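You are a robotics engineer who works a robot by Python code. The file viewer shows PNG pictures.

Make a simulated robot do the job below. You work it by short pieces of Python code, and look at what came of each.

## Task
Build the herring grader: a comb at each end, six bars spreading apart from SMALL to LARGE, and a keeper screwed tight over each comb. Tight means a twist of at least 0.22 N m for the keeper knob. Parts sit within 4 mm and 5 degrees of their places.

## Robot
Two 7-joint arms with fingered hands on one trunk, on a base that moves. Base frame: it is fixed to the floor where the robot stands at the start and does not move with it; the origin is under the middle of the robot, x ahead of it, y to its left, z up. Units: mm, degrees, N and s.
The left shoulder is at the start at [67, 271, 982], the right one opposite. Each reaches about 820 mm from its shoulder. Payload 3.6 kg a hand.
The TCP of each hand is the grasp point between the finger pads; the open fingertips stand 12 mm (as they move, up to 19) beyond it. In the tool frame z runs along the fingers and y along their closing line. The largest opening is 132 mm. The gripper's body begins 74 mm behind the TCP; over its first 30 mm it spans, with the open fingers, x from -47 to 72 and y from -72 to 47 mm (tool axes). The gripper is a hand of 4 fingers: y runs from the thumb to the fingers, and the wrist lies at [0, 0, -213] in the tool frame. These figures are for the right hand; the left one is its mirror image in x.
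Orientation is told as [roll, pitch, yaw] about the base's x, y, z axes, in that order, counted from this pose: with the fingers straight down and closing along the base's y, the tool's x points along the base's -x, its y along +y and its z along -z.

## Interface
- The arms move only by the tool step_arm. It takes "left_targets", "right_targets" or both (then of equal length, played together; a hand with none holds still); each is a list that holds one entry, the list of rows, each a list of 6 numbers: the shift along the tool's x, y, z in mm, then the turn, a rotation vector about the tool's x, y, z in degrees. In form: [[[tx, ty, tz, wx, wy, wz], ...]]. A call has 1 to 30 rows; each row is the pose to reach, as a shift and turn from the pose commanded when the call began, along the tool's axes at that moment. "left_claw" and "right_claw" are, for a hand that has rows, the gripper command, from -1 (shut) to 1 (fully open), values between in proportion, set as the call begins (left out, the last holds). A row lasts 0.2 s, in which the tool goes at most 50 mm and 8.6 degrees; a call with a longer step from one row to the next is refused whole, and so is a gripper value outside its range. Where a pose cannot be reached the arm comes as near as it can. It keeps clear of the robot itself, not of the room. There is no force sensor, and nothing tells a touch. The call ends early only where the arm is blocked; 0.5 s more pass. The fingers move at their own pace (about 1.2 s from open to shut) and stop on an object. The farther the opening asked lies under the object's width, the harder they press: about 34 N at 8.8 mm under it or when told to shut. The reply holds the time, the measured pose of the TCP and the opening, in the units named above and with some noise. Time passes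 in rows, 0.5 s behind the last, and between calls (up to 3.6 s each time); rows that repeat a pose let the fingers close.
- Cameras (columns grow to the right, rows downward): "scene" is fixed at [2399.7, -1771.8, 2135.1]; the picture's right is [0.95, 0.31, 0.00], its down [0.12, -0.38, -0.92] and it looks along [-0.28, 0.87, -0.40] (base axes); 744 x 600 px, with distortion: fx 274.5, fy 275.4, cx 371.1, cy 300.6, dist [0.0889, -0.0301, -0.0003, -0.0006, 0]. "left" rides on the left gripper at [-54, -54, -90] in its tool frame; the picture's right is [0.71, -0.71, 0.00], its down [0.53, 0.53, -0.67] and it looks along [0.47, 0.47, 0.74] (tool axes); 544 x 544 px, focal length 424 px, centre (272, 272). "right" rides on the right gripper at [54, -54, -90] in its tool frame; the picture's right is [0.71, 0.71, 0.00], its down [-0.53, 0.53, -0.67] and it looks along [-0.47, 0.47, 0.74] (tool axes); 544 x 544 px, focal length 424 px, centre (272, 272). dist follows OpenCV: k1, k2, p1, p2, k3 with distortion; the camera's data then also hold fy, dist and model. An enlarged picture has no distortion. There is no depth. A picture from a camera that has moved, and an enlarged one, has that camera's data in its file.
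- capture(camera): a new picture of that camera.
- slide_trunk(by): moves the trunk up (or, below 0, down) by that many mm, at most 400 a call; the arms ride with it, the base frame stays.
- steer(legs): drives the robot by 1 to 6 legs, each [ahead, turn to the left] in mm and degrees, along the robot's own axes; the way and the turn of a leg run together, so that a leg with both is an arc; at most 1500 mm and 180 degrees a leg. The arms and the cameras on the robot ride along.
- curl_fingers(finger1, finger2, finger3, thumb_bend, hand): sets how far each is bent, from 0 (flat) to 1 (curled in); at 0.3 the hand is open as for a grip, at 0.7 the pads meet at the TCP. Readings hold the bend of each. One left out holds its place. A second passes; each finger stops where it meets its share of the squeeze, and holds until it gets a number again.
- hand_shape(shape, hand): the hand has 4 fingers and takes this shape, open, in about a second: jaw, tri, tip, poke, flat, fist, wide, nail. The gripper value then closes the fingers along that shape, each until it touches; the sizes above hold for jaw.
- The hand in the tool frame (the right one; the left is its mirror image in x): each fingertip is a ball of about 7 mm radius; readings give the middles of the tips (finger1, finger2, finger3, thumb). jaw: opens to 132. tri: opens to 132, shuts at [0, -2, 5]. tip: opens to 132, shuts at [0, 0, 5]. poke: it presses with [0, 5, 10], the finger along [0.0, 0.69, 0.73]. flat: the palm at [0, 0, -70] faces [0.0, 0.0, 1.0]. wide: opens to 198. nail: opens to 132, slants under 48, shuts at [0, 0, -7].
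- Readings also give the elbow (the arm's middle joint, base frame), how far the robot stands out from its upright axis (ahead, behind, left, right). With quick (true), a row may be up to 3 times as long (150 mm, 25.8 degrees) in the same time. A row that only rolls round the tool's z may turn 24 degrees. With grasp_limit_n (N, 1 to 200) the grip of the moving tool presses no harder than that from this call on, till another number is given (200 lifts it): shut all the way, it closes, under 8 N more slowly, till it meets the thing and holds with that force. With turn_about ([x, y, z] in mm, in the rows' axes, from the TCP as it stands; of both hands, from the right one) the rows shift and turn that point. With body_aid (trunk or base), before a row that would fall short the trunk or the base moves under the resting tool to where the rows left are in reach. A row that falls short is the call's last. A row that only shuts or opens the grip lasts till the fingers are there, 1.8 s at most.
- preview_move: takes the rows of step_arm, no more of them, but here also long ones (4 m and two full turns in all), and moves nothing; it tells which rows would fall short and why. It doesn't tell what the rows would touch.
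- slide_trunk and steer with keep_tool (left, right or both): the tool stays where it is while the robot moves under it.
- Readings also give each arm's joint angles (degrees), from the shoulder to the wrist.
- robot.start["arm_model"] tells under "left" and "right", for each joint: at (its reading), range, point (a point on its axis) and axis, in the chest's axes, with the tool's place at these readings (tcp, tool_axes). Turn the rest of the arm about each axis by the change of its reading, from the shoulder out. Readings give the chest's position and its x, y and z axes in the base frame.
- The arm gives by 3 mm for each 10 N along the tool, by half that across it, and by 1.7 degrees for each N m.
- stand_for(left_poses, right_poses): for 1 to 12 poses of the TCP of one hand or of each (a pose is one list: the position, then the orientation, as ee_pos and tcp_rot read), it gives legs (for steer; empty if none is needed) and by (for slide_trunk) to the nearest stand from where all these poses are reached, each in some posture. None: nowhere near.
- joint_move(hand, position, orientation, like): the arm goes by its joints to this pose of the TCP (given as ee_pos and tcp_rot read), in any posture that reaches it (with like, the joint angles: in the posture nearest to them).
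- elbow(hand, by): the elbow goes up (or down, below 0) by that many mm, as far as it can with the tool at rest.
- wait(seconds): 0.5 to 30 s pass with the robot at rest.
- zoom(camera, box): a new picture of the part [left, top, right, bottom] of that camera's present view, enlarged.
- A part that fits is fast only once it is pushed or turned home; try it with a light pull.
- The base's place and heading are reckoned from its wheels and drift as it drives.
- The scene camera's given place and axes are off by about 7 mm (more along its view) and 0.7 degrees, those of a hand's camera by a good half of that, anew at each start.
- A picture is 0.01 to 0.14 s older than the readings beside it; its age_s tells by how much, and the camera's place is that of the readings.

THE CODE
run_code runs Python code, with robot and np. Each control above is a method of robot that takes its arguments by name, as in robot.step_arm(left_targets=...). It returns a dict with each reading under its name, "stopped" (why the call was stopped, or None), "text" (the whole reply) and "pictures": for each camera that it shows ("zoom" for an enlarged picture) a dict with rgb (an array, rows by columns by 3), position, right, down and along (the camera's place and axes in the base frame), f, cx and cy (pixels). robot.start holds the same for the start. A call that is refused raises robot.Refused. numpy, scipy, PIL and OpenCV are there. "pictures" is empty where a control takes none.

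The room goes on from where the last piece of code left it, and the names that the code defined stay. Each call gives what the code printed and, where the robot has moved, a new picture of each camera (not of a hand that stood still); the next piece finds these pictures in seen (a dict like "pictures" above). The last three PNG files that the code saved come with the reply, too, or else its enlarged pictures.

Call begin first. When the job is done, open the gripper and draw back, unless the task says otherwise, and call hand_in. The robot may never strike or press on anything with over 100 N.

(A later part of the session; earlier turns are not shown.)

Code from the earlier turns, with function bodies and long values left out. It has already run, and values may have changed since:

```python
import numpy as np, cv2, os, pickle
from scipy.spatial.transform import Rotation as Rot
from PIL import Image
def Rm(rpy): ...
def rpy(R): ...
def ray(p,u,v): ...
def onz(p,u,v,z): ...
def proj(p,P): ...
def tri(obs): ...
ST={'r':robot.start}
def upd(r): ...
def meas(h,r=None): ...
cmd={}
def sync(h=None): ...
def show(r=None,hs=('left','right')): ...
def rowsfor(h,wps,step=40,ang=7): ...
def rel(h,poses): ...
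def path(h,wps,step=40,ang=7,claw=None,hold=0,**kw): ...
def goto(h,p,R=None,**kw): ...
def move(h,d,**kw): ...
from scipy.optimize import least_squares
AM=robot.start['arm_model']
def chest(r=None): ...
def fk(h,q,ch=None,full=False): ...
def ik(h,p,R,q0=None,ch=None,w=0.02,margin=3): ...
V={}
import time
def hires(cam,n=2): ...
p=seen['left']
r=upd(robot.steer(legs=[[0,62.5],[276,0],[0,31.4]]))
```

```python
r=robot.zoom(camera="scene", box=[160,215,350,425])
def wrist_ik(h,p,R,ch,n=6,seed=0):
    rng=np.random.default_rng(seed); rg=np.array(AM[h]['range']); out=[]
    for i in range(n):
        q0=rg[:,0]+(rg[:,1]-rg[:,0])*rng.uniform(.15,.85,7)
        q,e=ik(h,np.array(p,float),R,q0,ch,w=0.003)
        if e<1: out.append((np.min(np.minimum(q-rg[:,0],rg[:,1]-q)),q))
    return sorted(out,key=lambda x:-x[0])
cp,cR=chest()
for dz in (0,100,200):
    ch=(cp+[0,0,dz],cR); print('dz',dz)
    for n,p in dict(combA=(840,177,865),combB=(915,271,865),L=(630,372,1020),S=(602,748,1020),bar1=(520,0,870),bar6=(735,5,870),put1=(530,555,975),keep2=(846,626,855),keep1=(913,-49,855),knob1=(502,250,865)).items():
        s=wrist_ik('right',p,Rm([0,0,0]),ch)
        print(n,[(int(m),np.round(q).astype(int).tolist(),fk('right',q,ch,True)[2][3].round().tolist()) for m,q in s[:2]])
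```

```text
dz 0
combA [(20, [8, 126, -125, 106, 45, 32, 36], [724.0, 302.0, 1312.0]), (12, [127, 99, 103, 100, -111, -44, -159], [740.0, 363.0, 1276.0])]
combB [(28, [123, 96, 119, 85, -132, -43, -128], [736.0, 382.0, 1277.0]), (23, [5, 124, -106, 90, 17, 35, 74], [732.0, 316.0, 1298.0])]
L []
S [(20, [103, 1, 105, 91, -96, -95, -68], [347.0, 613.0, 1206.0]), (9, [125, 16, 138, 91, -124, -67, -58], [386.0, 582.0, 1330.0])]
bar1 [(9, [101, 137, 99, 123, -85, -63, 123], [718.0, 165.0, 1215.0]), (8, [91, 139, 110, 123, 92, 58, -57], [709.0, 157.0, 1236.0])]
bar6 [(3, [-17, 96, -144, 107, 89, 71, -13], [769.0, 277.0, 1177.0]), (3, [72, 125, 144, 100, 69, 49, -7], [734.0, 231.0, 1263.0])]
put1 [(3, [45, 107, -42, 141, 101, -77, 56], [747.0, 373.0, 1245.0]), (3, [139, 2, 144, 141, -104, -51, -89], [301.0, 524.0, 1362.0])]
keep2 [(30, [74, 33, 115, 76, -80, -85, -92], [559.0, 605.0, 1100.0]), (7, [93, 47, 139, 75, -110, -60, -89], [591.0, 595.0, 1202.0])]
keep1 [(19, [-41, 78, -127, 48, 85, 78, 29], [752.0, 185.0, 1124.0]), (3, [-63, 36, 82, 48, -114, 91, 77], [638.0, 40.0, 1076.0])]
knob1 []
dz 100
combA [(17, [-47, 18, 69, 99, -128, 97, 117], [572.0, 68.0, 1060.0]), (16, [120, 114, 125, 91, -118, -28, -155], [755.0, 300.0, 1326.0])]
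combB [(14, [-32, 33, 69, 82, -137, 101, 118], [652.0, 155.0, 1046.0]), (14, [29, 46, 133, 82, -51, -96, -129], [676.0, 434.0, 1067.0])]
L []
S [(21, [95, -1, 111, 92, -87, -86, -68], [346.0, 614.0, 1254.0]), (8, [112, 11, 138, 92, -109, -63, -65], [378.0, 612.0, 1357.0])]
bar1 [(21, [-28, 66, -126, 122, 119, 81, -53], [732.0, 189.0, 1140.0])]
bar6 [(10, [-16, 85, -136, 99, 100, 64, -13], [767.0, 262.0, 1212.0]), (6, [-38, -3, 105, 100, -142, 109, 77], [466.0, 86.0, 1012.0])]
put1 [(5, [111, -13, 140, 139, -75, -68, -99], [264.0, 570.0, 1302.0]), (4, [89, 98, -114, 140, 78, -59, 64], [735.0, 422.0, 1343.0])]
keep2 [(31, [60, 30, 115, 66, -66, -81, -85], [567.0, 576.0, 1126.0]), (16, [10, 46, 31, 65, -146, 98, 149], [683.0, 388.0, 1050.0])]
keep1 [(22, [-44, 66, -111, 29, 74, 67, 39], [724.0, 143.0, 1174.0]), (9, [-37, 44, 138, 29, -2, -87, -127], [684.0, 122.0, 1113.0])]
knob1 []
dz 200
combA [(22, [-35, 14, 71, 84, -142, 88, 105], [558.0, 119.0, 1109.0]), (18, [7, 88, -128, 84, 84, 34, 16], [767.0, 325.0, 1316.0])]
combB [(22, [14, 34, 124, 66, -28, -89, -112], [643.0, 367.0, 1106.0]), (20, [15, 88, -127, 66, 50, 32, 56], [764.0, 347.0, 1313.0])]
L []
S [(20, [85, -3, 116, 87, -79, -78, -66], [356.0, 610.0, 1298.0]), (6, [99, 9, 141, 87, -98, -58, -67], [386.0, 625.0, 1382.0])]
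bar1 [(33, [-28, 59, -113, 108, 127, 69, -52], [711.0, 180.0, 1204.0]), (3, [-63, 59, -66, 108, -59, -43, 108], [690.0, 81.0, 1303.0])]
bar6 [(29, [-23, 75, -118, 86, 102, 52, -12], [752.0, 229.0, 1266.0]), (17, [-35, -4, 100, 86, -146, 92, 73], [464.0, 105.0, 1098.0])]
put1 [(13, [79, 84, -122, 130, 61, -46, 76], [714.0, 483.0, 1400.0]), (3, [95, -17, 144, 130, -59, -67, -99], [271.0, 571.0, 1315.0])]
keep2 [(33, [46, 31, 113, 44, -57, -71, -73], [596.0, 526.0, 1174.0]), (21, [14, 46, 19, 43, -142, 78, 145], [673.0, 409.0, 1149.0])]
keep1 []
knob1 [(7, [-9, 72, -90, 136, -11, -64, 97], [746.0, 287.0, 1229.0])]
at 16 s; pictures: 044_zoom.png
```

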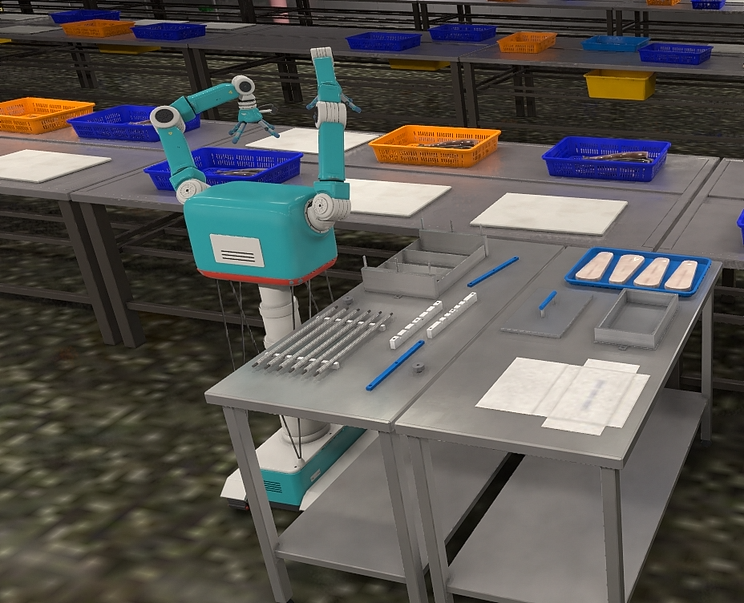

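```python
for dz in (50,150):
  ch=(cp+[0,0,dz],cR); print('dz',dz)
  for p in [(620,650,1000),(620,650,865),(850,550,865),(520,650,865),(620,650,1150)]:
    s=wrist_ik('right',p,Rm([0,0,0]),ch,n=14)
    s=sorted(s,key=lambda x:-np.min(np.minimum(x[1]-np.array(AM['right']['range'])[:,0],np.array(AM['right']['range'])[:,1]-x[1])[:6]))
    print(p)
    for m,q in s[:5]: print('   ',int(m),np.round(q).astype(int).tolist(),fk('right',q,ch,True)[2][3].round().tolist())
```

```text
dz 50
(620, 650, 1000)
    30 [42, 100, -46, 114, 98, -79, 33] [750.0, 396.0, 1263.0]
    24 [44, 100, -48, 114, -82, 79, -147] [750.0, 396.0, 1265.0]
    29 [45, 100, -50, 114, 98, -78, 33] [749.0, 396.0, 1267.0]
    22 [105, 0, 117, 114, -94, -81, -88] [337.0, 609.0, 1257.0]
    17 [115, 7, 130, 114, 78, 67, 94] [356.0, 601.0, 1320.0]
(620, 650, 865)
    35 [32, 88, -53, 109, 83, -67, 35] [749.0, 418.0, 1193.0]
    27 [38, 89, -60, 109, -96, 65, -144] [747.0, 423.0, 1204.0]
    20 [90, 88, -126, 109, 94, -44, 36] [716.0, 469.0, 1282.0]
    19 [8, 64, -9, 107, 65, -95, 27] [728.0, 382.0, 1064.0]
    18 [87, -4, 123, 109, -74, -76, -87] [344.0, 607.0, 1154.0]
(850, 550, 865)
    5 [-25, 99, -12, 83, -72, 54, 166] [766.0, 325.0, 1239.0]
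    40 [14, 107, -61, 86, 119, -46, -18] [758.0, 353.0, 1269.0]
    27 [69, 33, 120, 86, -74, -83, -104] [567.0, 594.0, 1121.0]
    6 [-19, 68, 22, 84, -110, 88, 166] [752.0, 278.0, 1095.0]
    13 [70, 107, -121, 85, -59, 42, 159] [753.0, 367.0, 1280.0]
(520, 650, 865)
    27 [41, 78, -58, 116, 75, -75, 53] [725.0, 463.0, 1160.0]
    27 [46, 79, -64, 116, -104, 72, -126] [724.0, 468.0, 1174.0]
    26 [90, 78, -120, 116, 85, -48, 59] [686.0, 516.0, 1274.0]
    17 [19, 60, -24, 115, 63, -97, 45] [704.0, 428.0, 1053.0]
    12 [17, 56, -19, 115, 60, -102, 42] [692.0, 422.0, 1031.0]
(620, 650, 1150)
    26 [122, 5, 109, 108, 65, 88, 99] [339.0, 579.0, 1359.0]
    19 [116, 3, 102, 108, -111, -95, -84] [338.0, 593.0, 1327.0]
    17 [-10, 130, 11, 102, 128, -80, 19] [690.0, 371.0, 1394.0]
    16 [142, 17, 131, 107, -134, -67, -66] [378.0, 521.0, 1455.0]
    15 [70, 103, -51, 107, 110, -100, 31] [741.0, 394.0, 1303.0]
dz 150
(620, 650, 1000)
    33 [35, 92, -52, 111, 87, -70, 35] [751.0, 412.0, 1314.0]
    27 [39, 93, -57, 111, -93, 68, -145] [749.0, 415.0, 1322.0]
    19 [92, -3, 122, 111, -79, -78, -88] [341.0, 610.0, 1280.0]
    15 [9, 66, -6, 110, 68, -100, 28] [732.0, 386.0, 1175.0]
    13 [9, 64, -4, 110, 66, -102, 27] [727.0, 385.0, 1165.0]
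(620, 650, 865)
    46 [26, 76, -55, 97, 72, -62, 34] [734.0, 427.0, 1223.0]
    27 [36, 79, -70, 98, -104, 55, -144] [732.0, 445.0, 1248.0]
    31 [63, 79, -107, 98, -95, 40, -141] [713.0, 490.0, 1301.0]
    31 [8, 58, -19, 96, 57, -83, 23] [708.0, 379.0, 1128.0]
    24 [73, 76, -122, 97, 89, -33, 40] [698.0, 510.0, 1319.0]
(850, 550, 865)
    6 [-8, 83, -26, 73, -86, 54, 166] [764.0, 329.0, 1244.0]
    53 [10, 91, -59, 74, 110, -43, -17] [763.0, 365.0, 1283.0]
    34 [-12, 58, 14, 73, 61, -81, -21] [726.0, 295.0, 1139.0]
    31 [-10, 54, 19, 73, 56, -84, -23] [717.0, 297.0, 1125.0]
    18 [-8, 50, 24, 73, -131, 88, 154] [704.0, 302.0, 1106.0]
(520, 650, 865)
    39 [33, 67, -60, 105, 64, -69, 50] [707.0, 461.0, 1194.0]
    38 [41, 70, -71, 105, -113, 63, -127] [706.0, 479.0, 1219.0]
    32 [72, 68, -115, 105, 75, -41, 63] [671.0, 540.0, 1300.0]
    31 [73, 68, -116, 105, -104, 41, -117] [670.0, 542.0, 1301.0]
    31 [17, 56, -35, 104, 54, -84, 41] [690.0, 420.0, 1126.0]
(620, 650, 1150)
    30 [103, 104, -106, 114, 104, -78, 30] [738.0, 391.0, 1414.0]
    23 [47, 102, -44, 113, -77, 86, -148] [748.0, 391.0, 1379.0]
    29 [46, 102, -43, 113, 103, -86, 32] [748.0, 391.0, 1378.0]
    26 [114, 3, 118, 114, 76, 79, 95] [340.0, 598.0, 1413.0]
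    23 [108, 0, 111, 114, -99, -87, -87] [334.0, 605.0, 1374.0]
at 16 s; pictures: none, as the robot has not moved
```

```python
r=upd(robot.slide_trunk(by=150)); sync(); show()
path('right',[([400,680,1400],Rm([0,0,60])),([640,680,1250],Rm([0,0,0]))]); show()
```

```text
left [-159.   620.6 1432.4] [-0.1  0.  94.9] w 195.5 q [124  72 -81  84 -56 115 -44] el [-303  411 1508]
right [ 229.5  636.2 1560.9] [ 0.2 -3.6 95.2] w 196.1 q [ 157   28 -130   40  164 -116  -55] el [ 382  435 1609]
 t 18.5 base [178.0, 249.8, 95.2] chest [175.7, 250.2, 1296.7] trunk [-575.0, 100.0] stopped None
left [-158.2  620.1 1432.6] [-0.1  0.  94.9] w 195.5 q [124  72 -81  84 -56 115 -44] el [-305  408 1510]
right [ 640.2  679.4 1249. ] [ 0.1 -0.1  0. ] w 196.1 q [ 131   98 -126   98  113  -89   21] el [ 719  399 1453]
 t 22.0 base [178.0, 249.8, 95.2] chest [176.8, 249.5, 1296.6] trunk [-575.0, 100.0] stopped None
at 22 s; pictures: scene, right, left
```

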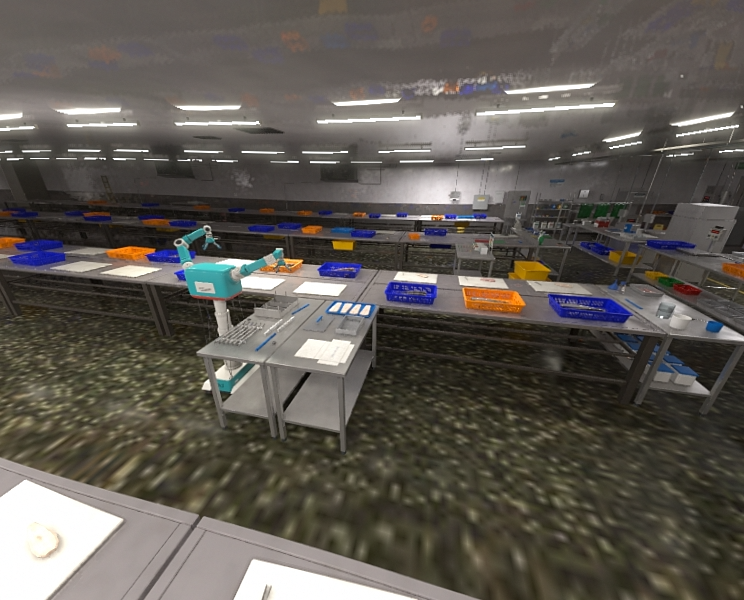

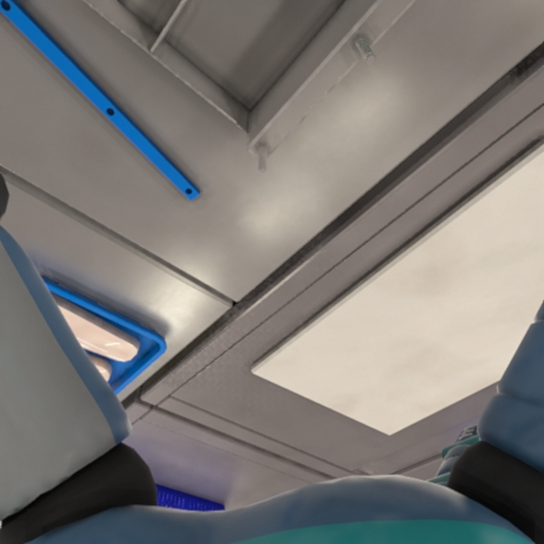

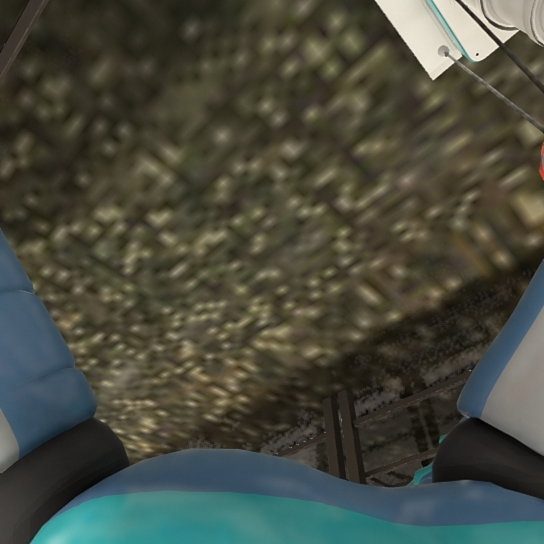

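```python
def avgpose(h,n=4,verbose=False):
    P=[];Q=[]
    for i in range(n):
        r=upd(robot.wait(seconds=0.5)); p,R=meas(h); P.append(p);Q.append(R)
    Rr=Rot.from_matrix(np.array(Q)); m=Rr.mean()
    if verbose: print(np.std(P,0).round(2).tolist(),np.std((m.inv()*Rr).as_rotvec(degrees=True),0).round(3).tolist())
    return np.mean(P,0),m.as_matrix()
t=time.time();print(avgpose('right',10,True)[0],cmd['right'][0],time.time()-t)
# nominal hand-eye
def orth(M):
    u,s,vt=np.linalg.svd(M); return u@vt
c=np.sqrt(.5); tl=np.arccos(0.7435)
al=np.array([-np.sin(tl)*c,np.sin(tl)*c,np.cos(tl)]); ri=np.array([c,c,0]); dn=np.cross(al,ri)
HE={'right':(np.array([54.,-54,-90]),np.stack([ri,dn,al],1))}
al2=al*[-1,1,1]; ri2=np.array([c,-c,0]); HE['left']=(np.array([-54.,-54,-90]),np.stack([ri2,np.cross(al2,ri2),al2],1))
for h in ('right','left'):
    p=robot.start['pictures'][h]; P,R=meas(h,robot.start)
    print(R.T@(p['position']-P)); print((R.T@np.stack([p['right'],p['down'],p['along']],1)).round(4).tolist()); print(HE[h][1].round(4).tolist())
def lookpose(h,T,az,dist,dip=48):
    # camera looks at T along azimuth az, dip degrees below the horizontal, picture's down = away
    a,d=np.radians(az),np.radians(dip)
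    al=np.array([np.cos(a)*np.cos(d),np.sin(a)*np.cos(d),-np.sin(d)])
    dn=np.array([np.cos(a)*np.sin(d),np.sin(a)*np.sin(d),np.cos(d)]); ri=np.cross(dn,al)
    Rc=np.stack([ri,dn,al],1); t,Rh=HE[h]; R=Rc@Rh.T
    return np.array(T,float)-al*dist-R@t,R
def feas(h,p,R,q0=None):
    q,e=ik(h,p,R,q0); return np.round(q).astype(int).tolist(),round(e,1)
for T,az,d,dip in [((850,560,860),0,420,48),((850,560,860),45,420,55),((850,500,860),-45,450,48),((800,500,860),-80,450,60),((800,600,860),90,400,75),((750,600,860),140,400,70),((750,550,860),200,400,70),((800,550,860),0,420,80)]:
    p,R=lookpose('right',T,az,d,dip); print(az,p,rpy(R),feas('right',p,R))
```

```text
[0.26, 0.23, 0.13] [0.0, 0.0, 0.0]
[ 641.   679.9 1249.9] [ 640.  680. 1250.] 7.36588978767395
[ 52.7 -52.3 -90.9]
[[0.7069, -0.5293, -0.4691], [0.7073, 0.5283, 0.4696], [-0.0007, -0.6638, 0.7479]]
[[0.7071, -0.5257, -0.4729], [0.7071, 0.5257, 0.4729], [0.0, -0.6687, 0.7435]]
[-55.5 -55.2 -89.6]
[[0.7074, 0.5262, 0.4721], [-0.7069, 0.5263, 0.4725], [0.0002, -0.668, 0.7442]]
[[0.7071, 0.5257, 0.4729], [-0.7071, 0.5257, 0.4729], [0.0, -0.6687, 0.7435]]
0 [ 645.4  560.  1082.2] [  0.  -0. -45.] ([121, 120, -136, 127, 91, -74, 74], np.float64(0.0))
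45 [ 725.5  435.5 1105.4] [-4.9  4.9 -0.2] ([92, 144, -110, 126, 101, -81, 0], np.float64(0.0))
-45 [ 691.1  658.9 1104.5] [  0.  -0. -90.] ([119, 101, -138, 101, 107, -67, 105], np.float64(0.0))
-80 [ 770.7  666.4 1145.8] [  -8.5    8.4 -125.6] ([122, 113, -133, 93, 106, -68, 124], np.float64(0.0))
90 [ 800.   523.7 1131.5] [-19.8  18.7  41.7] ([118, 111, -138, 89, 104, -100, -50], np.float64(0.0))
140 [ 826.3  535.9 1123.8] [-15.9  15.3  92.8] ([116, 120, -129, 102, 83, -93, -90], np.float64(0.0))
200 [ 843.6  584.1 1123.8] [-15.9  15.3 152.8] ([110, 126, -123, 107, 75, -73, -147], np.float64(0.0))
0 [ 744.2  550.  1156.8] [-23.8  22.  -49.7] ([123, 127, -132, 87, 127, -94, 30], np.float64(0.0))
at 27 s; pictures: scene
```

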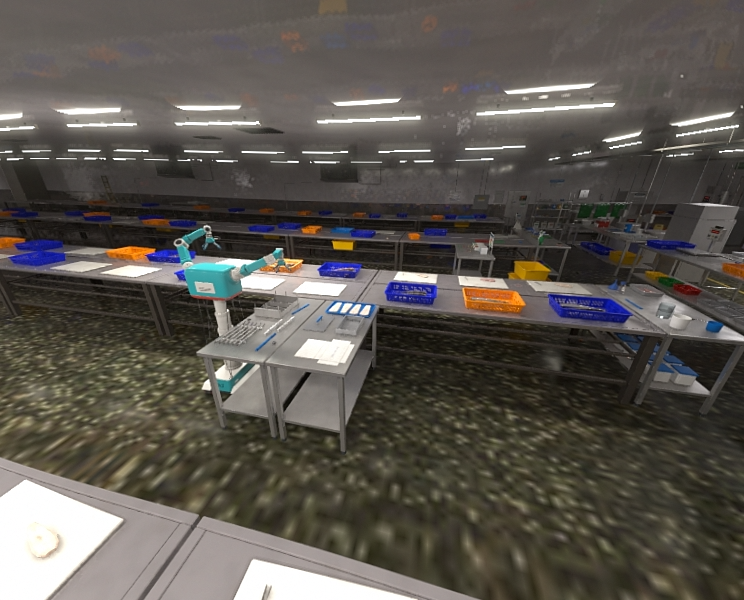

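```python
def snap(h,name,n=2,avg=3):
    P=[]
    for i in range(avg-1):
        upd(robot.wait(seconds=0.5)); P.append(robot.capture(camera=h)['pictures'][h]['position'])
    upd(robot.wait(seconds=0.5))
    p=hires(h,n) if n>1 else dict(robot.capture(camera=h)['pictures'][h])
    p['tool']=meas(h); p['pos1']=p['position'].copy()
    p['position']=np.mean(P+[p['position']],0); p['hand']=h; p['base']=ST['r']['robot x, y, heading']
    V[name]=p; return p
def sheet(names,fn='a.png',size=544,cols=3):
    ims=[cv2.resize((V[n] if isinstance(n,str) else n)['rgb'],(size,size),interpolation=cv2.INTER_AREA) for n in names]
    while len(ims)%cols: ims.append(ims[0]*0)
    Image.fromarray(np.vstack([np.hstack(ims[i:i+cols]) for i in range(0,len(ims),cols)])).save(fn)
views=[((850,560,860),0,450,48),((850,500,860),-45,470,48),((800,470,860),-80,480,60),((800,550,860),0,420,78),((800,600,860),80,420,72),((750,600,860),140,430,70),((720,550,860),195,430,70)]
for i,(T,az,d,dip) in enumerate(views):
    p,R=lookpose('right',T,az,d,dip)
    if not goto('right',p,R): break
    snap('right','c%d'%i); show(hs=['right'])
sheet(['c%d'%i for i in range(i+1)],cols=4,size=450)
```

```text
right [ 624.9  559.5 1105.3] [ -0.1  -0.1 -45. ] w 196.1 q [ 117  119 -128  130   93  -76   79] el [ 751  311 1388]
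 t 30.5 base [178.0, 249.8, 95.2] chest [178.3, 250.0, 1299.0] trunk [-575.0, 100.0] stopped None
right [ 680.4  668.4 1119.3] [  0.    0.  -89.9] w 196.1 q [ 108  102 -122  102  106  -72  107] el [ 737  394 1416]
 t 33.9 base [178.0, 249.8, 95.2] chest [178.0, 249.7, 1297.0] trunk [-575.0, 100.0] stopped None
right [ 768.4  651.7 1170.7] [  -8.7    8.3 -125.4] w 196.1 q [ 110  117 -115   96  106  -74  125] el [ 752  318 1397]
 t 37.1 base [178.0, 249.8, 95.2] chest [178.0, 249.6, 1297.0] trunk [-575.0, 100.0] stopped None
right [ 734.3  550.1 1155.3] [-22.   20.9 -49.3] w 196.1 q [ 116  127 -126   92  127  -90   32] el [ 757  272 1370]
 t 41.9 base [178.0, 249.8, 95.2] chest [178.0, 249.5, 1296.9] trunk [-575.0, 100.0] stopped None
right [ 783.   505.5 1146.6] [-17.3  17.   32.4] w 196.1 q [ 109  119 -122   95  105 -102  -38] el [ 754  307 1396]
 t 46.3 base [178.0, 249.8, 95.2] chest [178.1, 249.2, 1302.4] trunk [-575.0, 100.0] stopped None
right [ 834.2  528.2 1152.2] [-16.1  15.3  92.9] w 196.1 q [ 104  122 -114  102   85  -96  -93] el [ 753  293 1392]
 t 50.0 base [178.0, 249.8, 95.2] chest [177.3, 247.9, 1296.5] trunk [-575.0, 100.0] stopped None
right [ 826.2  578.6 1152.4] [-15.9  15.4 147.9] w 196.1 q [ 106  126 -114  111   77  -80 -140] el [ 756  271 1382]
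 t 53.4 base [178.0, 249.8, 95.2] chest [178.2, 249.0, 1299.8] trunk [-575.0, 100.0] stopped None
at 53 s; pictures: scene, right, a.png
```

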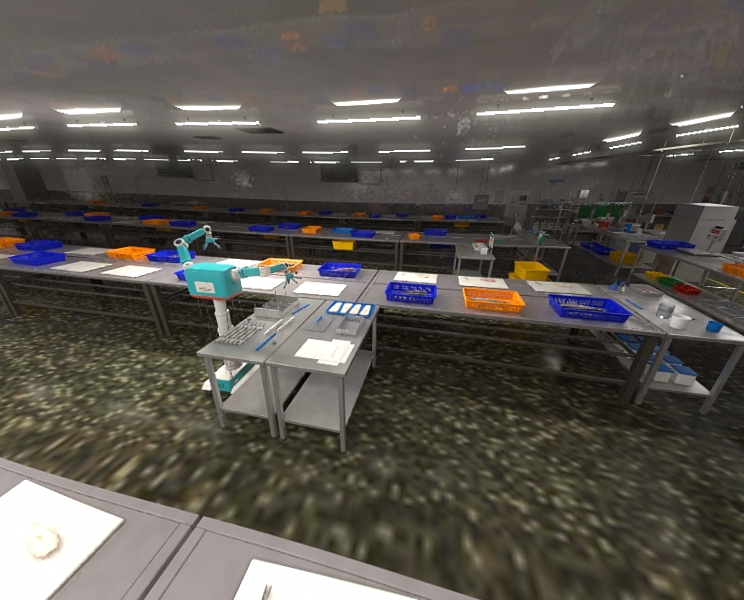

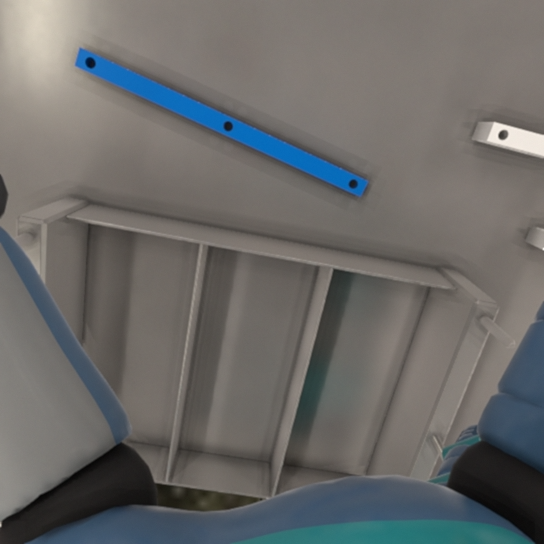

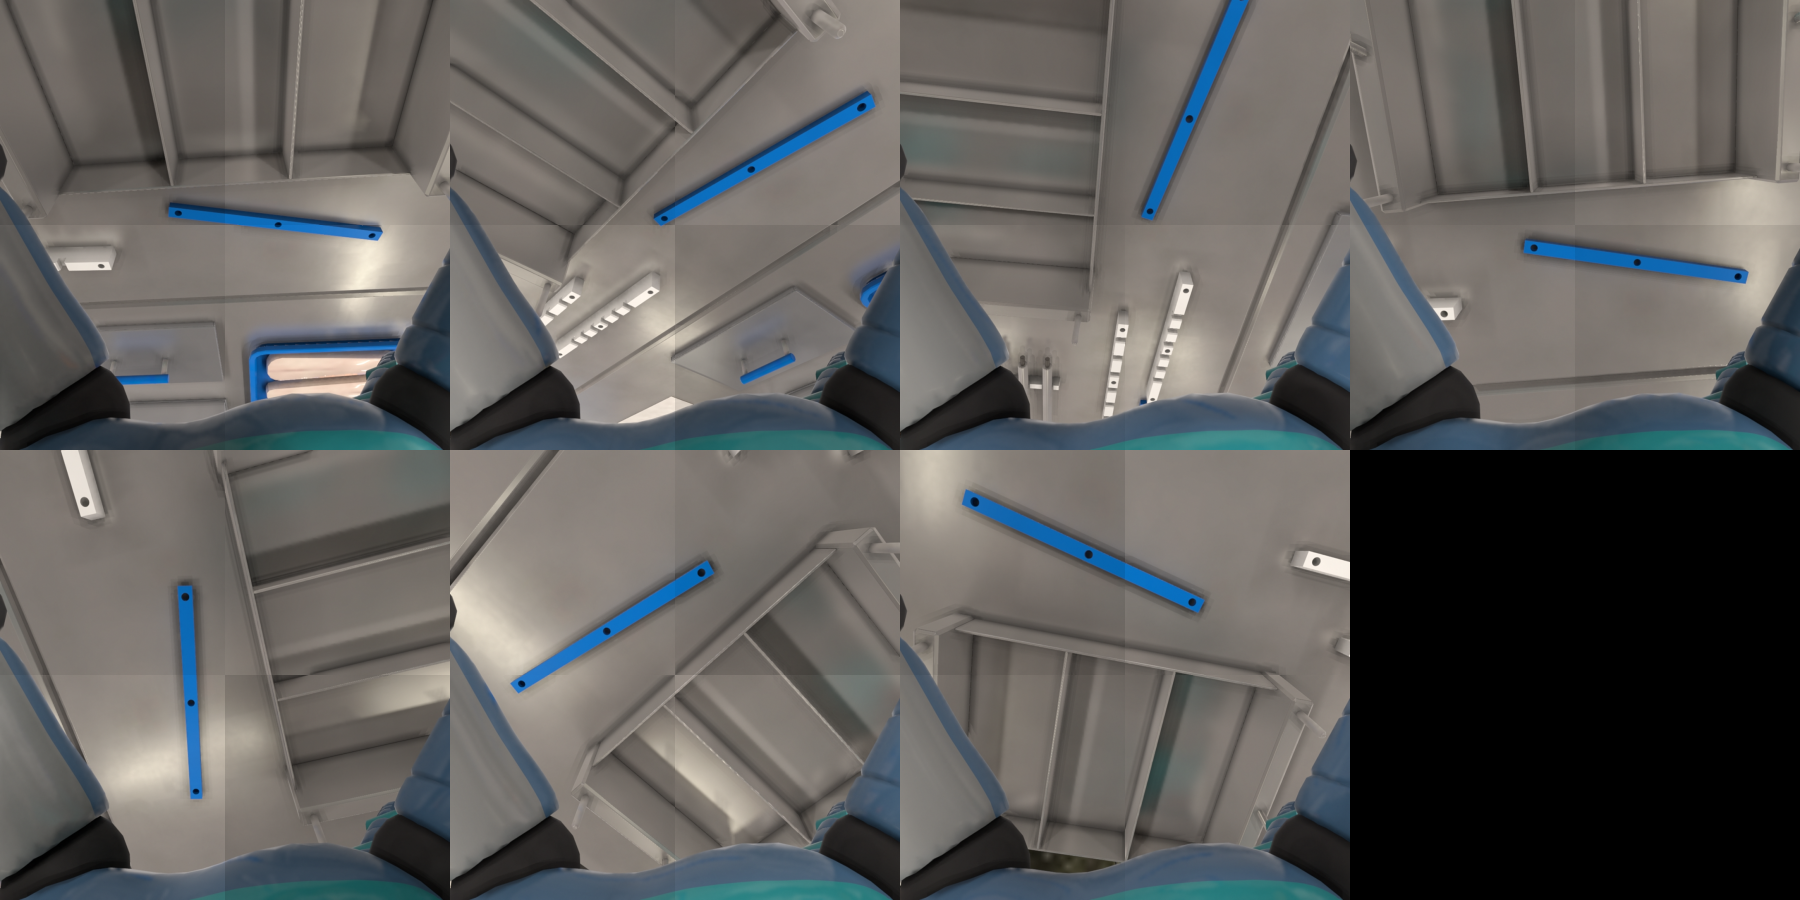

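```python
from scipy import ndimage as ndi
def hole(p,u,v,rad=22,dbg=False):
    im=p['rgb'].astype(float); u0,v0=int(round(u)),int(round(v))
    a,b=max(0,u0-rad),max(0,v0-rad); c=im[b:v0+rad+1,a:u0+rad+1]
    if c.size==0: return None
    blue=(c[...,2]-c[...,0]); 
    isblue=np.percentile(blue,90)>80
    g=blue if isblue else c.mean(2)
    g=ndi.gaussian_filter(g,0.6)
    hi=np.percentile(g,88)
    best=None
    for fr in (0.5,0.6,0.42,0.7):
        lo=g.min() if not isblue else max(g.min(),0)
        th=lo+(hi-lo)*fr if not isblue else hi*fr
        lab,n=ndi.label(g<th)
        for k in range(1,n+1):
            m=lab==k
            if m[0].any() or m[-1].any() or m[:,0].any() or m[:,-1].any() or m.sum()<8: continue
            m=ndi.binary_fill_holes(m); yy,xx=np.nonzero(m)
            d=np.hypot(xx.mean()+a+.5-u,yy.mean()+b+.5-v)
            if best is None or d<best[0]: best=(d,xx.mean()+a+.5,yy.mean()+b+.5,m.sum())
        if best: break
    return None if best is None else np.array(best[1:])
k=1088/450
seeds={'c0':{'k2a':(178,213),'k2b':(278,224),'k2c':(372,235),'Bc':(101,266)},
'c1':{'k2a':(214,218),'k2b':(301,169),'k2c':(411,106),'Bc':(199,290),'Bb':(151,326),'Ac':(122,297)},
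'c2':{'k2a':(250,211),'k2b':(289,118),'Bc':(286,290),'Bb':(267,351),'Ac':(222,330),'Ab':(213,382),'Ba':(253,399)},
'c3':{'k2a':(184,247),'k2b':(287,262),'k2c':(388,276),'Bc':(94,313)},
'c4':{'k2a':(185,147),'k2b':(191,253),'k2c':(196,341),'Bc':(84,52)},
'c5':{'k2a':(251,123),'k2b':(156,181),'k2c':(71,234)},
'c6':{'k2a':(292,152),'k2b':(189,104),'k2c':(75,52),'Bc':(416,111)}}
obs=[]
for vn,d in seeds.items():
    for n,(u,v) in d.items():
        hh=hole(V[vn],u*k,v*k)
        if hh is not None: obs.append((vn,n,hh[0],hh[1]))
        else: print('miss',vn,n)
def corr(p,x):
    q=dict(p); Rc=orth(np.stack([p['right'],p['down'],p['along']],1))
    q['position']=p['position']+Rc@x[:3]; Rn=Rc@Rot.from_rotvec(np.radians(x[3:6])).as_matrix()
    q['right'],q['down'],q['along']=Rn.T
    if len(x)>6: q['f']=p['f']*(1+x[6]/100)
    return q
def bundle(obs,nx=6):
    names=[n for n in sorted({o[1] for o in obs}) if sum(o[1]==n for o in obs)>1]
    ob=[o for o in obs if o[1] in names]
    X0=np.array([tri([(V[o[0]],o[2],o[3]) for o in ob if o[1]==n])[0] for n in names])
    def f(z):
        X=z[nx:].reshape(-1,3); C={v:corr(V[v],z[:nx]) for v in {o[0] for o in ob}}
        return np.concatenate([proj(C[o[0]],X[names.index(o[1])])-o[2:4] for o in ob])
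    z0=np.r_[np.zeros(nx),X0.ravel()]; s=least_squares(f,z0,loss='soft_l1')
    cov=np.linalg.inv(s.jac.T@s.jac)*np.mean(s.fun**2)
    print('rms0',np.sqrt(np.mean(f(z0)**2)).round(2),'rms',np.sqrt(np.mean(s.fun**2)).round(2),'x',s.x[:nx].round(2).tolist(),'sd',np.sqrt(np.diag(cov))[:nx].round(2).tolist())
    return s.x[:nx],dict(zip(names,s.x[nx:].reshape(-1,3))),[(o[0],o[1],r.round(1).tolist()) for o,r in zip(ob,s.fun.reshape(-1,2))]
x,PT,res=bundle(obs); print(PT); print(res)
x7,PT7,res=bundle(obs,7)
print(np.linalg.norm(PT['k2a']-PT['k2c']),np.linalg.norm(PT['Bb']-PT['Bc']))
```

```text
rms0 2.27 rms 1.34 x [-5.13, -1.34, -7.21, 0.04, 0.63, -0.83] sd [2.04, 1.72, 5.64, 0.21, 0.28, 0.45]
{'Ac': array([827.3, 304.4, 889. ]), 'Bb': array([907.7, 271.7, 889.1]), 'Bc': array([908.4, 390.5, 880.1]), 'k2a': array([829.9, 498.9, 858.8]), 'k2b': array([847.6, 628. , 858. ]), 'k2c': array([865.5, 757.3, 857.8])}
[('c0', 'k2a', [-0.4, -0.8]), ('c0', 'k2b', [-0.5, -0.2]), ('c0', 'k2c', [0.9, 0.5]), ('c0', 'Bc', [0.7, -1.1]), ('c1', 'k2a', [-2.4, -0.0]), ('c1', 'k2b', [-2.7, 0.0]), ('c1', 'k2c', [-1.2, -0.1]), ('c1', 'Bc', [-2.2, -0.2]), ('c1', 'Bb', [-0.7, 0.5]), ('c1', 'Ac', [-0.9, 0.6]), ('c2', 'k2a', [4.8, 1.0]), ('c2', 'k2b', [5.2, 0.1]), ('c2', 'Bc', [4.2, 1.3]), ('c2', 'Bb', [0.4, -0.8]), ('c2', 'Ac', [0.5, -1.1]), ('c3', 'k2a', [0.1, -0.2]), ('c3', 'k2b', [0.2, -1.0]), ('c3', 'k2c', [0.3, -0.9]), ('c3', 'Bc', [0.1, -0.2]), ('c4', 'k2a', [-0.2, 0.6]), ('c4', 'k2b', [-0.0, 0.6]), ('c4', 'k2c', [-0.3, 0.2]), ('c4', 'Bc', [-0.6, 0.6]), ('c5', 'k2a', [-0.2, 1.2]), ('c5', 'k2b', [0.1, 0.9]), ('c5', 'k2c', [0.2, 0.3]), ('c6', 'k2a', [0.1, -0.6]), ('c6', 'k2b', [0.2, -0.9]), ('c6', 'k2c', [0.5, -1.5]), ('c6', 'Bc', [0.3, 0.6])]
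rms0 2.27 rms 1.28 x [-4.84, -0.12, 1.18, 0.22, 0.6, -0.81, -1.97] sd [1.83, 1.85, 8.59, 0.24, 0.26, 0.41, 1.52]
260.8222606200995 119.10449132616729
at 53 s; pictures: none, as the robot has not moved
```

```python
ob2=[o for o in obs if o[1] not in('Bb','Ac')]
x,PT,res=bundle(ob2); print(PT); print(res)
x7,PT7,res=bundle(ob2,7)
for i in range(7):
    p=V['c%d'%i]; P,R=p['tool']; Rc=np.stack([p['right'],p['down'],p['along']],1)
    print(i,R.T@(p['pos1']-P),Rot.from_matrix(HE['right'][1].T@R.T@Rc).as_rotvec(degrees=True).round(3).tolist(),p['f'],p['cx'],p['cy'])
def crops(items,rad=30,sc=3,cols=10,fn='a.png'):
    T=[]
    for p,u,v,lab in items:
        M=np.array([[sc,0,rad*sc-u*sc+(sc-1)/2],[0,sc,rad*sc-v*sc+(sc-1)/2]],float)
        c=cv2.warpAffine(p['rgb'],M,(2*rad*sc,2*rad*sc),flags=cv2.INTER_CUBIC)
        cv2.drawMarker(c,(rad*sc,rad*sc),(255,0,0),cv2.MARKER_CROSS,10,1); cv2.putText(c,lab,(2,12),0,.45,(255,255,0)); T.append(c)
    cols=min(cols,len(T))
    while len(T)%cols: T.append(T[0]*0)
    Image.fromarray(np.vstack([np.hstack(T[i:i+cols]) for i in range(0,len(T),cols)])).save(fn)
crops([(V[o[0]],o[2],o[3],o[0]+o[1]) for o in obs],rad=25,cols=8)
```

```text
rms0 2.36 rms 1.38 x [-5.3, -1.84, -4.63, -0.01, 0.64, -0.7] sd [2.13, 1.7, 5.67, 0.21, 0.3, 0.46]
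{'Bc': array([907.1, 391.4, 880.5]), 'k2a': array([829.4, 499.2, 859.3]), 'k2b': array([847.2, 627.3, 858.6]), 'k2c': array([865.4, 755.7, 858.3])}
[('c0', 'k2a', [-0.6, -0.6]), ('c0', 'k2b', [-0.7, -0.1]), ('c0', 'k2c', [0.4, 0.4]), ('c0', 'Bc', [0.3, -0.7]), ('c1', 'k2a', [-2.7, -0.0]), ('c1', 'k2b', [-3.1, 0.1]), ('c1', 'k2c', [-1.7, -0.1]), ('c1', 'Bc', [-2.7, -0.3]), ('c2', 'k2a', [4.5, 0.7]), ('c2', 'k2b', [4.9, -0.1]), ('c2', 'Bc', [3.7, 0.8]), ('c3', 'k2a', [0.2, -0.1]), ('c3', 'k2b', [0.3, -0.9]), ('c3', 'k2c', [0.4, -0.8]), ('c3', 'Bc', [0.3, 0.0]), ('c4', 'k2a', [-0.1, 0.5]), ('c4', 'k2b', [0.1, 0.5]), ('c4', 'k2c', [-0.2, 0.1]), ('c4', 'Bc', [-0.5, 0.4]), ('c5', 'k2a', [0.0, 1.1]), ('c5', 'k2b', [0.2, 0.9]), ('c5', 'k2c', [0.1, 0.4]), ('c6', 'k2a', [0.1, -0.8]), ('c6', 'k2b', [0.2, -1.1]), ('c6', 'k2c', [0.2, -1.9]), ('c6', 'Bc', [0.1, 0.7])]
rms0 2.36 rms 1.35 x [-5.17, -1.12, -0.29, 0.1, 0.63, -0.71, -1.13] sd [1.98, 1.98, 8.41, 0.26, 0.28, 0.44, 1.64]
0 [ 53.5 -54.4 -90.7] [0.005, 0.056, 0.115] 848.9 544.0 544.0
1 [ 53.4 -53.  -91.6] [0.203, 0.098, 0.082] 848.9 544.0 544.0
2 [ 51.4 -54.  -91.7] [0.197, -0.015, 0.202] 848.9 544.0 544.0
3 [ 52.5 -54.  -91.5] [0.036, -0.07, 0.024] 848.9 544.0 544.0
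4 [ 54.  -55.4 -90.1] [-0.014, -0.069, -0.051] 848.9 544.0 544.0
5 [ 54.4 -55.8 -90.7] [-0.025, -0.065, 0.041] 848.9 544.0 544.0
6 [ 55.8 -53.3 -92.9] [0.092, -0.077, -0.118] 848.9 544.0 544.0
at 53 s; pictures: a.png
```

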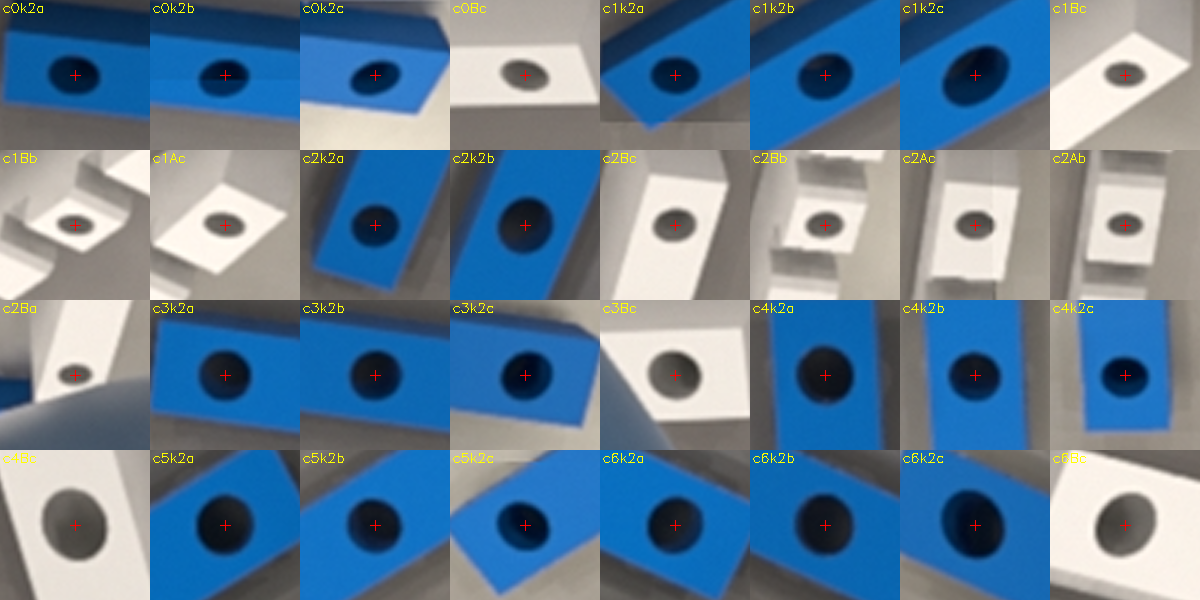

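```python
for i in range(7):
    p=V['c%d'%i]; P,R=p['tool']; Rc=np.stack([p['right'],p['down'],p['along']],1)
    print(i,p['position']-(P+R@HE['right'][0]),p['pos1']-p['position'],Rot.from_matrix(Rc@(R@HE['right'][1]).T).as_rotvec(degrees=True).round(2).tolist())
for i in range(7):
    p=dict(V['c%d'%i]); P,R=p['tool']; p['position']=P+R@HE['right'][0]; p['right'],p['down'],p['along']=(R@HE['right'][1]).T
    V['t%d'%i]=p
ob3=[('t'+o[0][1:],)+o[1:] for o in obs]
x,PT,res=bundle(ob3); print(PT); print(res)
for i in range(8):
    r=upd(robot.wait(seconds=0.5 if i<4 else 5)); p=robot.capture(camera='right')['pictures']['right']
    print(r['right_ee_pos'],r['right_tcp_rot'],r['right_joint angles'],r['chest position'],p['position'],p['along'].tolist())
```

```text
0 [ 0.  -0.6  0.7] [0. 0. 0.] [0.12, 0.01, -0.05]
1 [ 1.  -0.6  1.6] [ 0. -0.  0.] [0.23, 0.05, 0.01]
2 [-1.5 -2.4  1.3] [ 0.  -0.1  0. ] [0.21, -0.05, -0.18]
3 [ 1.7 -1.   0.8] [0. 0. 0.] [-0.06, 0.04, -0.04]
4 [ 0.9 -1.1  0.4] [-0.  0.  0.] [-0.0, -0.08, 0.03]
5 [1.5 0.1 1.2] [ 0. -0.  0.] [0.05, -0.01, -0.06]
6 [ 0.  -1.6  2.8] [ 0.1 -0.2  0.1] [0.13, -0.06, 0.08]
rms0 2.04 rms 0.7 x [-4.63, 0.94, -4.23, 0.29, 0.41, 0.08] sd [1.0, 0.91, 2.54, 0.11, 0.14, 0.22]
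{'Ac': array([826.4, 298. , 882.1]), 'Bb': array([907.4, 263.4, 881.9]), 'Bc': array([903.2, 391.7, 881.7]), 'k2a': array([827.4, 499.7, 861. ]), 'k2b': array([846.9, 626.6, 860.3]), 'k2c': array([866.5, 753.4, 860.3])}
[('t0', 'k2a', [0.9, -0.3]), ('t0', 'k2b', [0.6, 0.1]), ('t0', 'k2c', [0.5, 0.4]), ('t0', 'Bc', [1.6, 0.0]), ('t1', 'k2a', [-0.8, -0.3]), ('t1', 'k2b', [-1.0, -0.5]), ('t1', 'k2c', [-1.1, -0.2]), ('t1', 'Bc', [-0.7, -0.7]), ('t1', 'Bb', [0.4, -0.3]), ('t1', 'Ac', [0.1, -0.1]), ('t2', 'k2a', [-0.2, 0.9]), ('t2', 'k2b', [0.2, 0.9]), ('t2', 'Bc', [-1.0, 0.5]), ('t2', 'Bb', [-0.2, 0.4]), ('t2', 'Ac', [-0.1, 0.1]), ('t3', 'k2a', [0.3, 0.4]), ('t3', 'k2b', [0.3, -0.2]), ('t3', 'k2c', [-0.1, -0.2]), ('t3', 'Bc', [0.6, 0.4]), ('t4', 'k2a', [-0.1, -0.8]), ('t4', 'k2b', [-0.0, -0.5]), ('t4', 'k2c', [-0.0, -0.5]), ('t4', 'Bc', [0.1, -0.1]), ('t5', 'k2a', [-1.9, 1.1]), ('t5', 'k2b', [-1.8, 0.7]), ('t5', 'k2c', [-1.7, 0.5]), ('t6', 'k2a', [1.2, -0.2]), ('t6', 'k2b', [0.6, -0.3]), ('t6', 'k2c', [0.2, -0.3]), ('t6', 'Bc', [1.1, -0.2])]
[826.2, 578.6, 1152.4] [-15.9, 15.4, 147.9] [105.9, 126.2, -114.2, 110.7, 77.2, -79.9, -140.4] [178.2, 249.0, 1299.8] [ 862.1  586.5 1267.4] [-0.3285, -0.088, -0.9404]
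[826.2, 578.6, 1152.4] [-15.9, 15.4, 148.0] [105.9, 126.2, -114.2, 110.7, 77.2, -79.9, -140.4] [178.2, 249.0, 1299.8] [ 862.1  586.5 1267.4] [-0.3285, -0.088, -0.9404]
[826.2, 578.6, 1152.4] [-15.9, 15.4, 148.0] [105.9, 126.2, -114.2, 110.7, 77.2, -79.9, -140.4] [178.2, 249.0, 1299.8] [ 862.1  586.6 1267.4] [-0.3285, -0.088, -0.9404]
[826.2, 578.6, 1152.4] [-15.9, 15.4, 148.0] [105.9, 126.2, -114.2, 110.7, 77.2, -79.9, -140.4] [178.2, 249.0, 1299.8] [ 862.1  586.6 1267.4] [-0.3285, -0.088, -0.9404]
[826.2, 578.6, 1152.4] [-15.9, 15.4, 148.0] [105.9, 126.2, -114.2, 110.7, 77.2, -79.9, -140.4] [178.2, 249.0, 1299.8] [ 862.1  586.5 1267.4] [-0.3285, -0.088, -0.9404]
[826.2, 578.6, 1152.4] [-15.9, 15.4, 148.0] [105.9, 126.2, -114.2, 110.7, 77.2, -79.9, -140.4] [178.2, 249.0, 1299.8] [ 862.1  586.5 1267.4] [-0.3285, -0.088, -0.9404]
[826.2, 578.6, 1152.4] [-15.9, 15.4, 148.0] [105.9, 126.2, -114.2, 110.7, 77.2, -79.9, -140.4] [178.2, 249.0, 1299.8] [ 862.1  586.5 1267.4] [-0.3285, -0.088, -0.9404]
[826.2, 578.6, 1152.4] [-15.9, 15.4, 148.0] [105.9, 126.2, -114.2, 110.7, 77.2, -79.9, -140.4] [178.2, 249.0, 1299.8] [ 862.1  586.5 1267.4] [-0.3285, -0.088, -0.9404]
at 75 s; pictures: scene
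```

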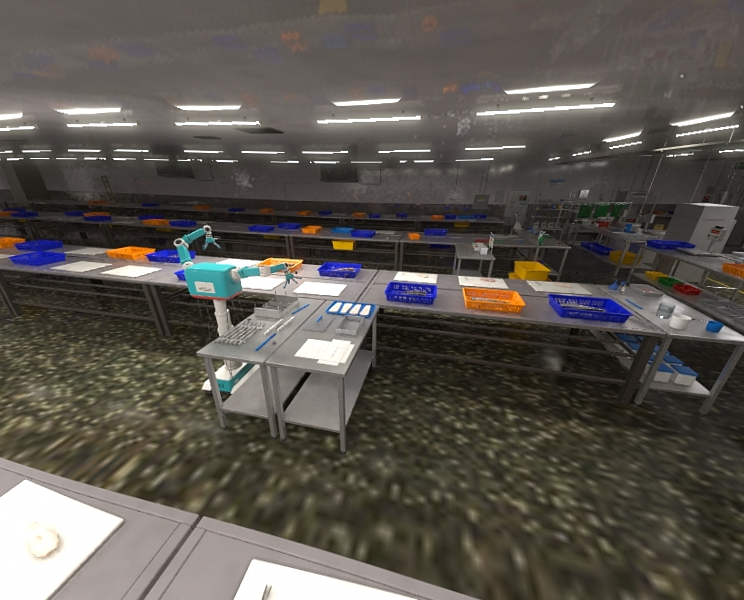

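```python
for i,(T,az,d,dip) in enumerate(views): V['c%d'%i]['cmd']=lookpose('right',T,az,d,dip)
def blend(p,wc,wp):
    h=p['hand']; P,R=p['tool']; t,Rh=HE[h]
    Rp=orth(np.stack([p['right'],p['down'],p['along']],1))@Rh.T; Pp=p['position']-Rp@t
    Pc,Rc=p['cmd']
    Pm=P+wc*(Pc-P)+wp*(Pp-P); Rr=R@Rot.from_rotvec(wc*Rot.from_matrix(R.T@Rc).as_rotvec()+wp*Rot.from_matrix(R.T@Rp).as_rotvec()).as_matrix()
    q=dict(p); q['position']=Pm+Rr@t; q['right'],q['down'],q['along']=(Rr@Rh).T; return q
for wc,wp in [(0,0),(0,.25),(0,.5),(0,-.3),(.3,0),(.6,0),(1,0),(.33,.33),(.5,.5),(-.3,0)]:
    for i in range(7): V['t%d'%i]=blend(V['c%d'%i],wc,wp)
    print(wc,wp,end=' '); x,PT,res=bundle(ob3)
for i in range(7):
    p=V['c%d'%i]; print(p['tool'][0]-p['cmd'][0],Rot.from_matrix(p['tool'][1]@p['cmd'][1].T).as_rotvec(degrees=True).round(2).tolist())
```

```text
0 0 rms0 2.04 rms 0.7 x [-4.63, 0.94, -4.23, 0.29, 0.41, 0.08] sd [1.0, 0.91, 2.54, 0.11, 0.14, 0.22]
0 0.25 rms0 1.95 rms 0.66 x [-4.25, 0.29, -2.79, 0.23, 0.41, -0.15] sd [0.91, 0.8, 2.34, 0.1, 0.13, 0.21]
0 0.5 rms0 1.96 rms 0.79 x [-4.26, -0.35, -2.84, 0.17, 0.46, -0.37] sd [1.09, 0.94, 2.92, 0.12, 0.15, 0.25]
0 -0.3 rms0 2.26 rms 0.95 x [-4.97, 1.65, -5.33, 0.35, 0.39, 0.41] sd [1.42, 1.31, 3.66, 0.16, 0.2, 0.31]
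0.3 0 rms0 2.0 rms 0.71 x [-5.74, 1.44, -10.17, 0.28, 0.6, -0.24] sd [1.0, 0.94, 2.54, 0.11, 0.14, 0.22]
0.6 0 rms0 2.08 rms 0.83 x [-7.03, 2.06, -15.51, 0.28, 0.81, -0.59] sd [1.22, 1.17, 3.1, 0.14, 0.17, 0.27]
1 0 rms0 2.36 rms 1.1 x [-8.98, 3.18, -21.94, 0.32, 1.11, -1.07] sd [1.73, 1.63, 4.56, 0.2, 0.24, 0.41]
0.33 0.33 rms0 1.96 rms 0.69 x [-5.6, 0.56, -9.72, 0.18, 0.65, -0.6] sd [0.98, 0.88, 2.64, 0.11, 0.13, 0.21]
0.5 0.5 rms0 2.09 rms 0.87 x [-6.38, 0.45, -13.85, 0.13, 0.79, -0.95] sd [1.26, 1.13, 3.5, 0.13, 0.17, 0.26]
-0.3 0 rms0 2.2 rms 0.84 x [-3.65, 0.52, 1.82, 0.31, 0.24, 0.35] sd [1.23, 1.08, 3.09, 0.13, 0.18, 0.29]
[-0.4 -0.5  0.8] [-0.14, 0.03, -0.0]
[-1.3  0.1 -0. ] [0.02, 0.02, 0.1]
[ 0.3  0.5 -1.1] [-0.01, 0.22, 0.26]
[0.4 0.1 0.6] [0.27, 0.01, -0.27]
[-0.2  0.6  0.4] [-0.04, 0.34, -0.06]
[-0.  -1.1  0.2] [0.05, -0.17, 0.1]
[0.  0.2 0.4] [-0.05, -0.04, 0.05]
at 75 s; pictures: none, as the robot has not moved
```

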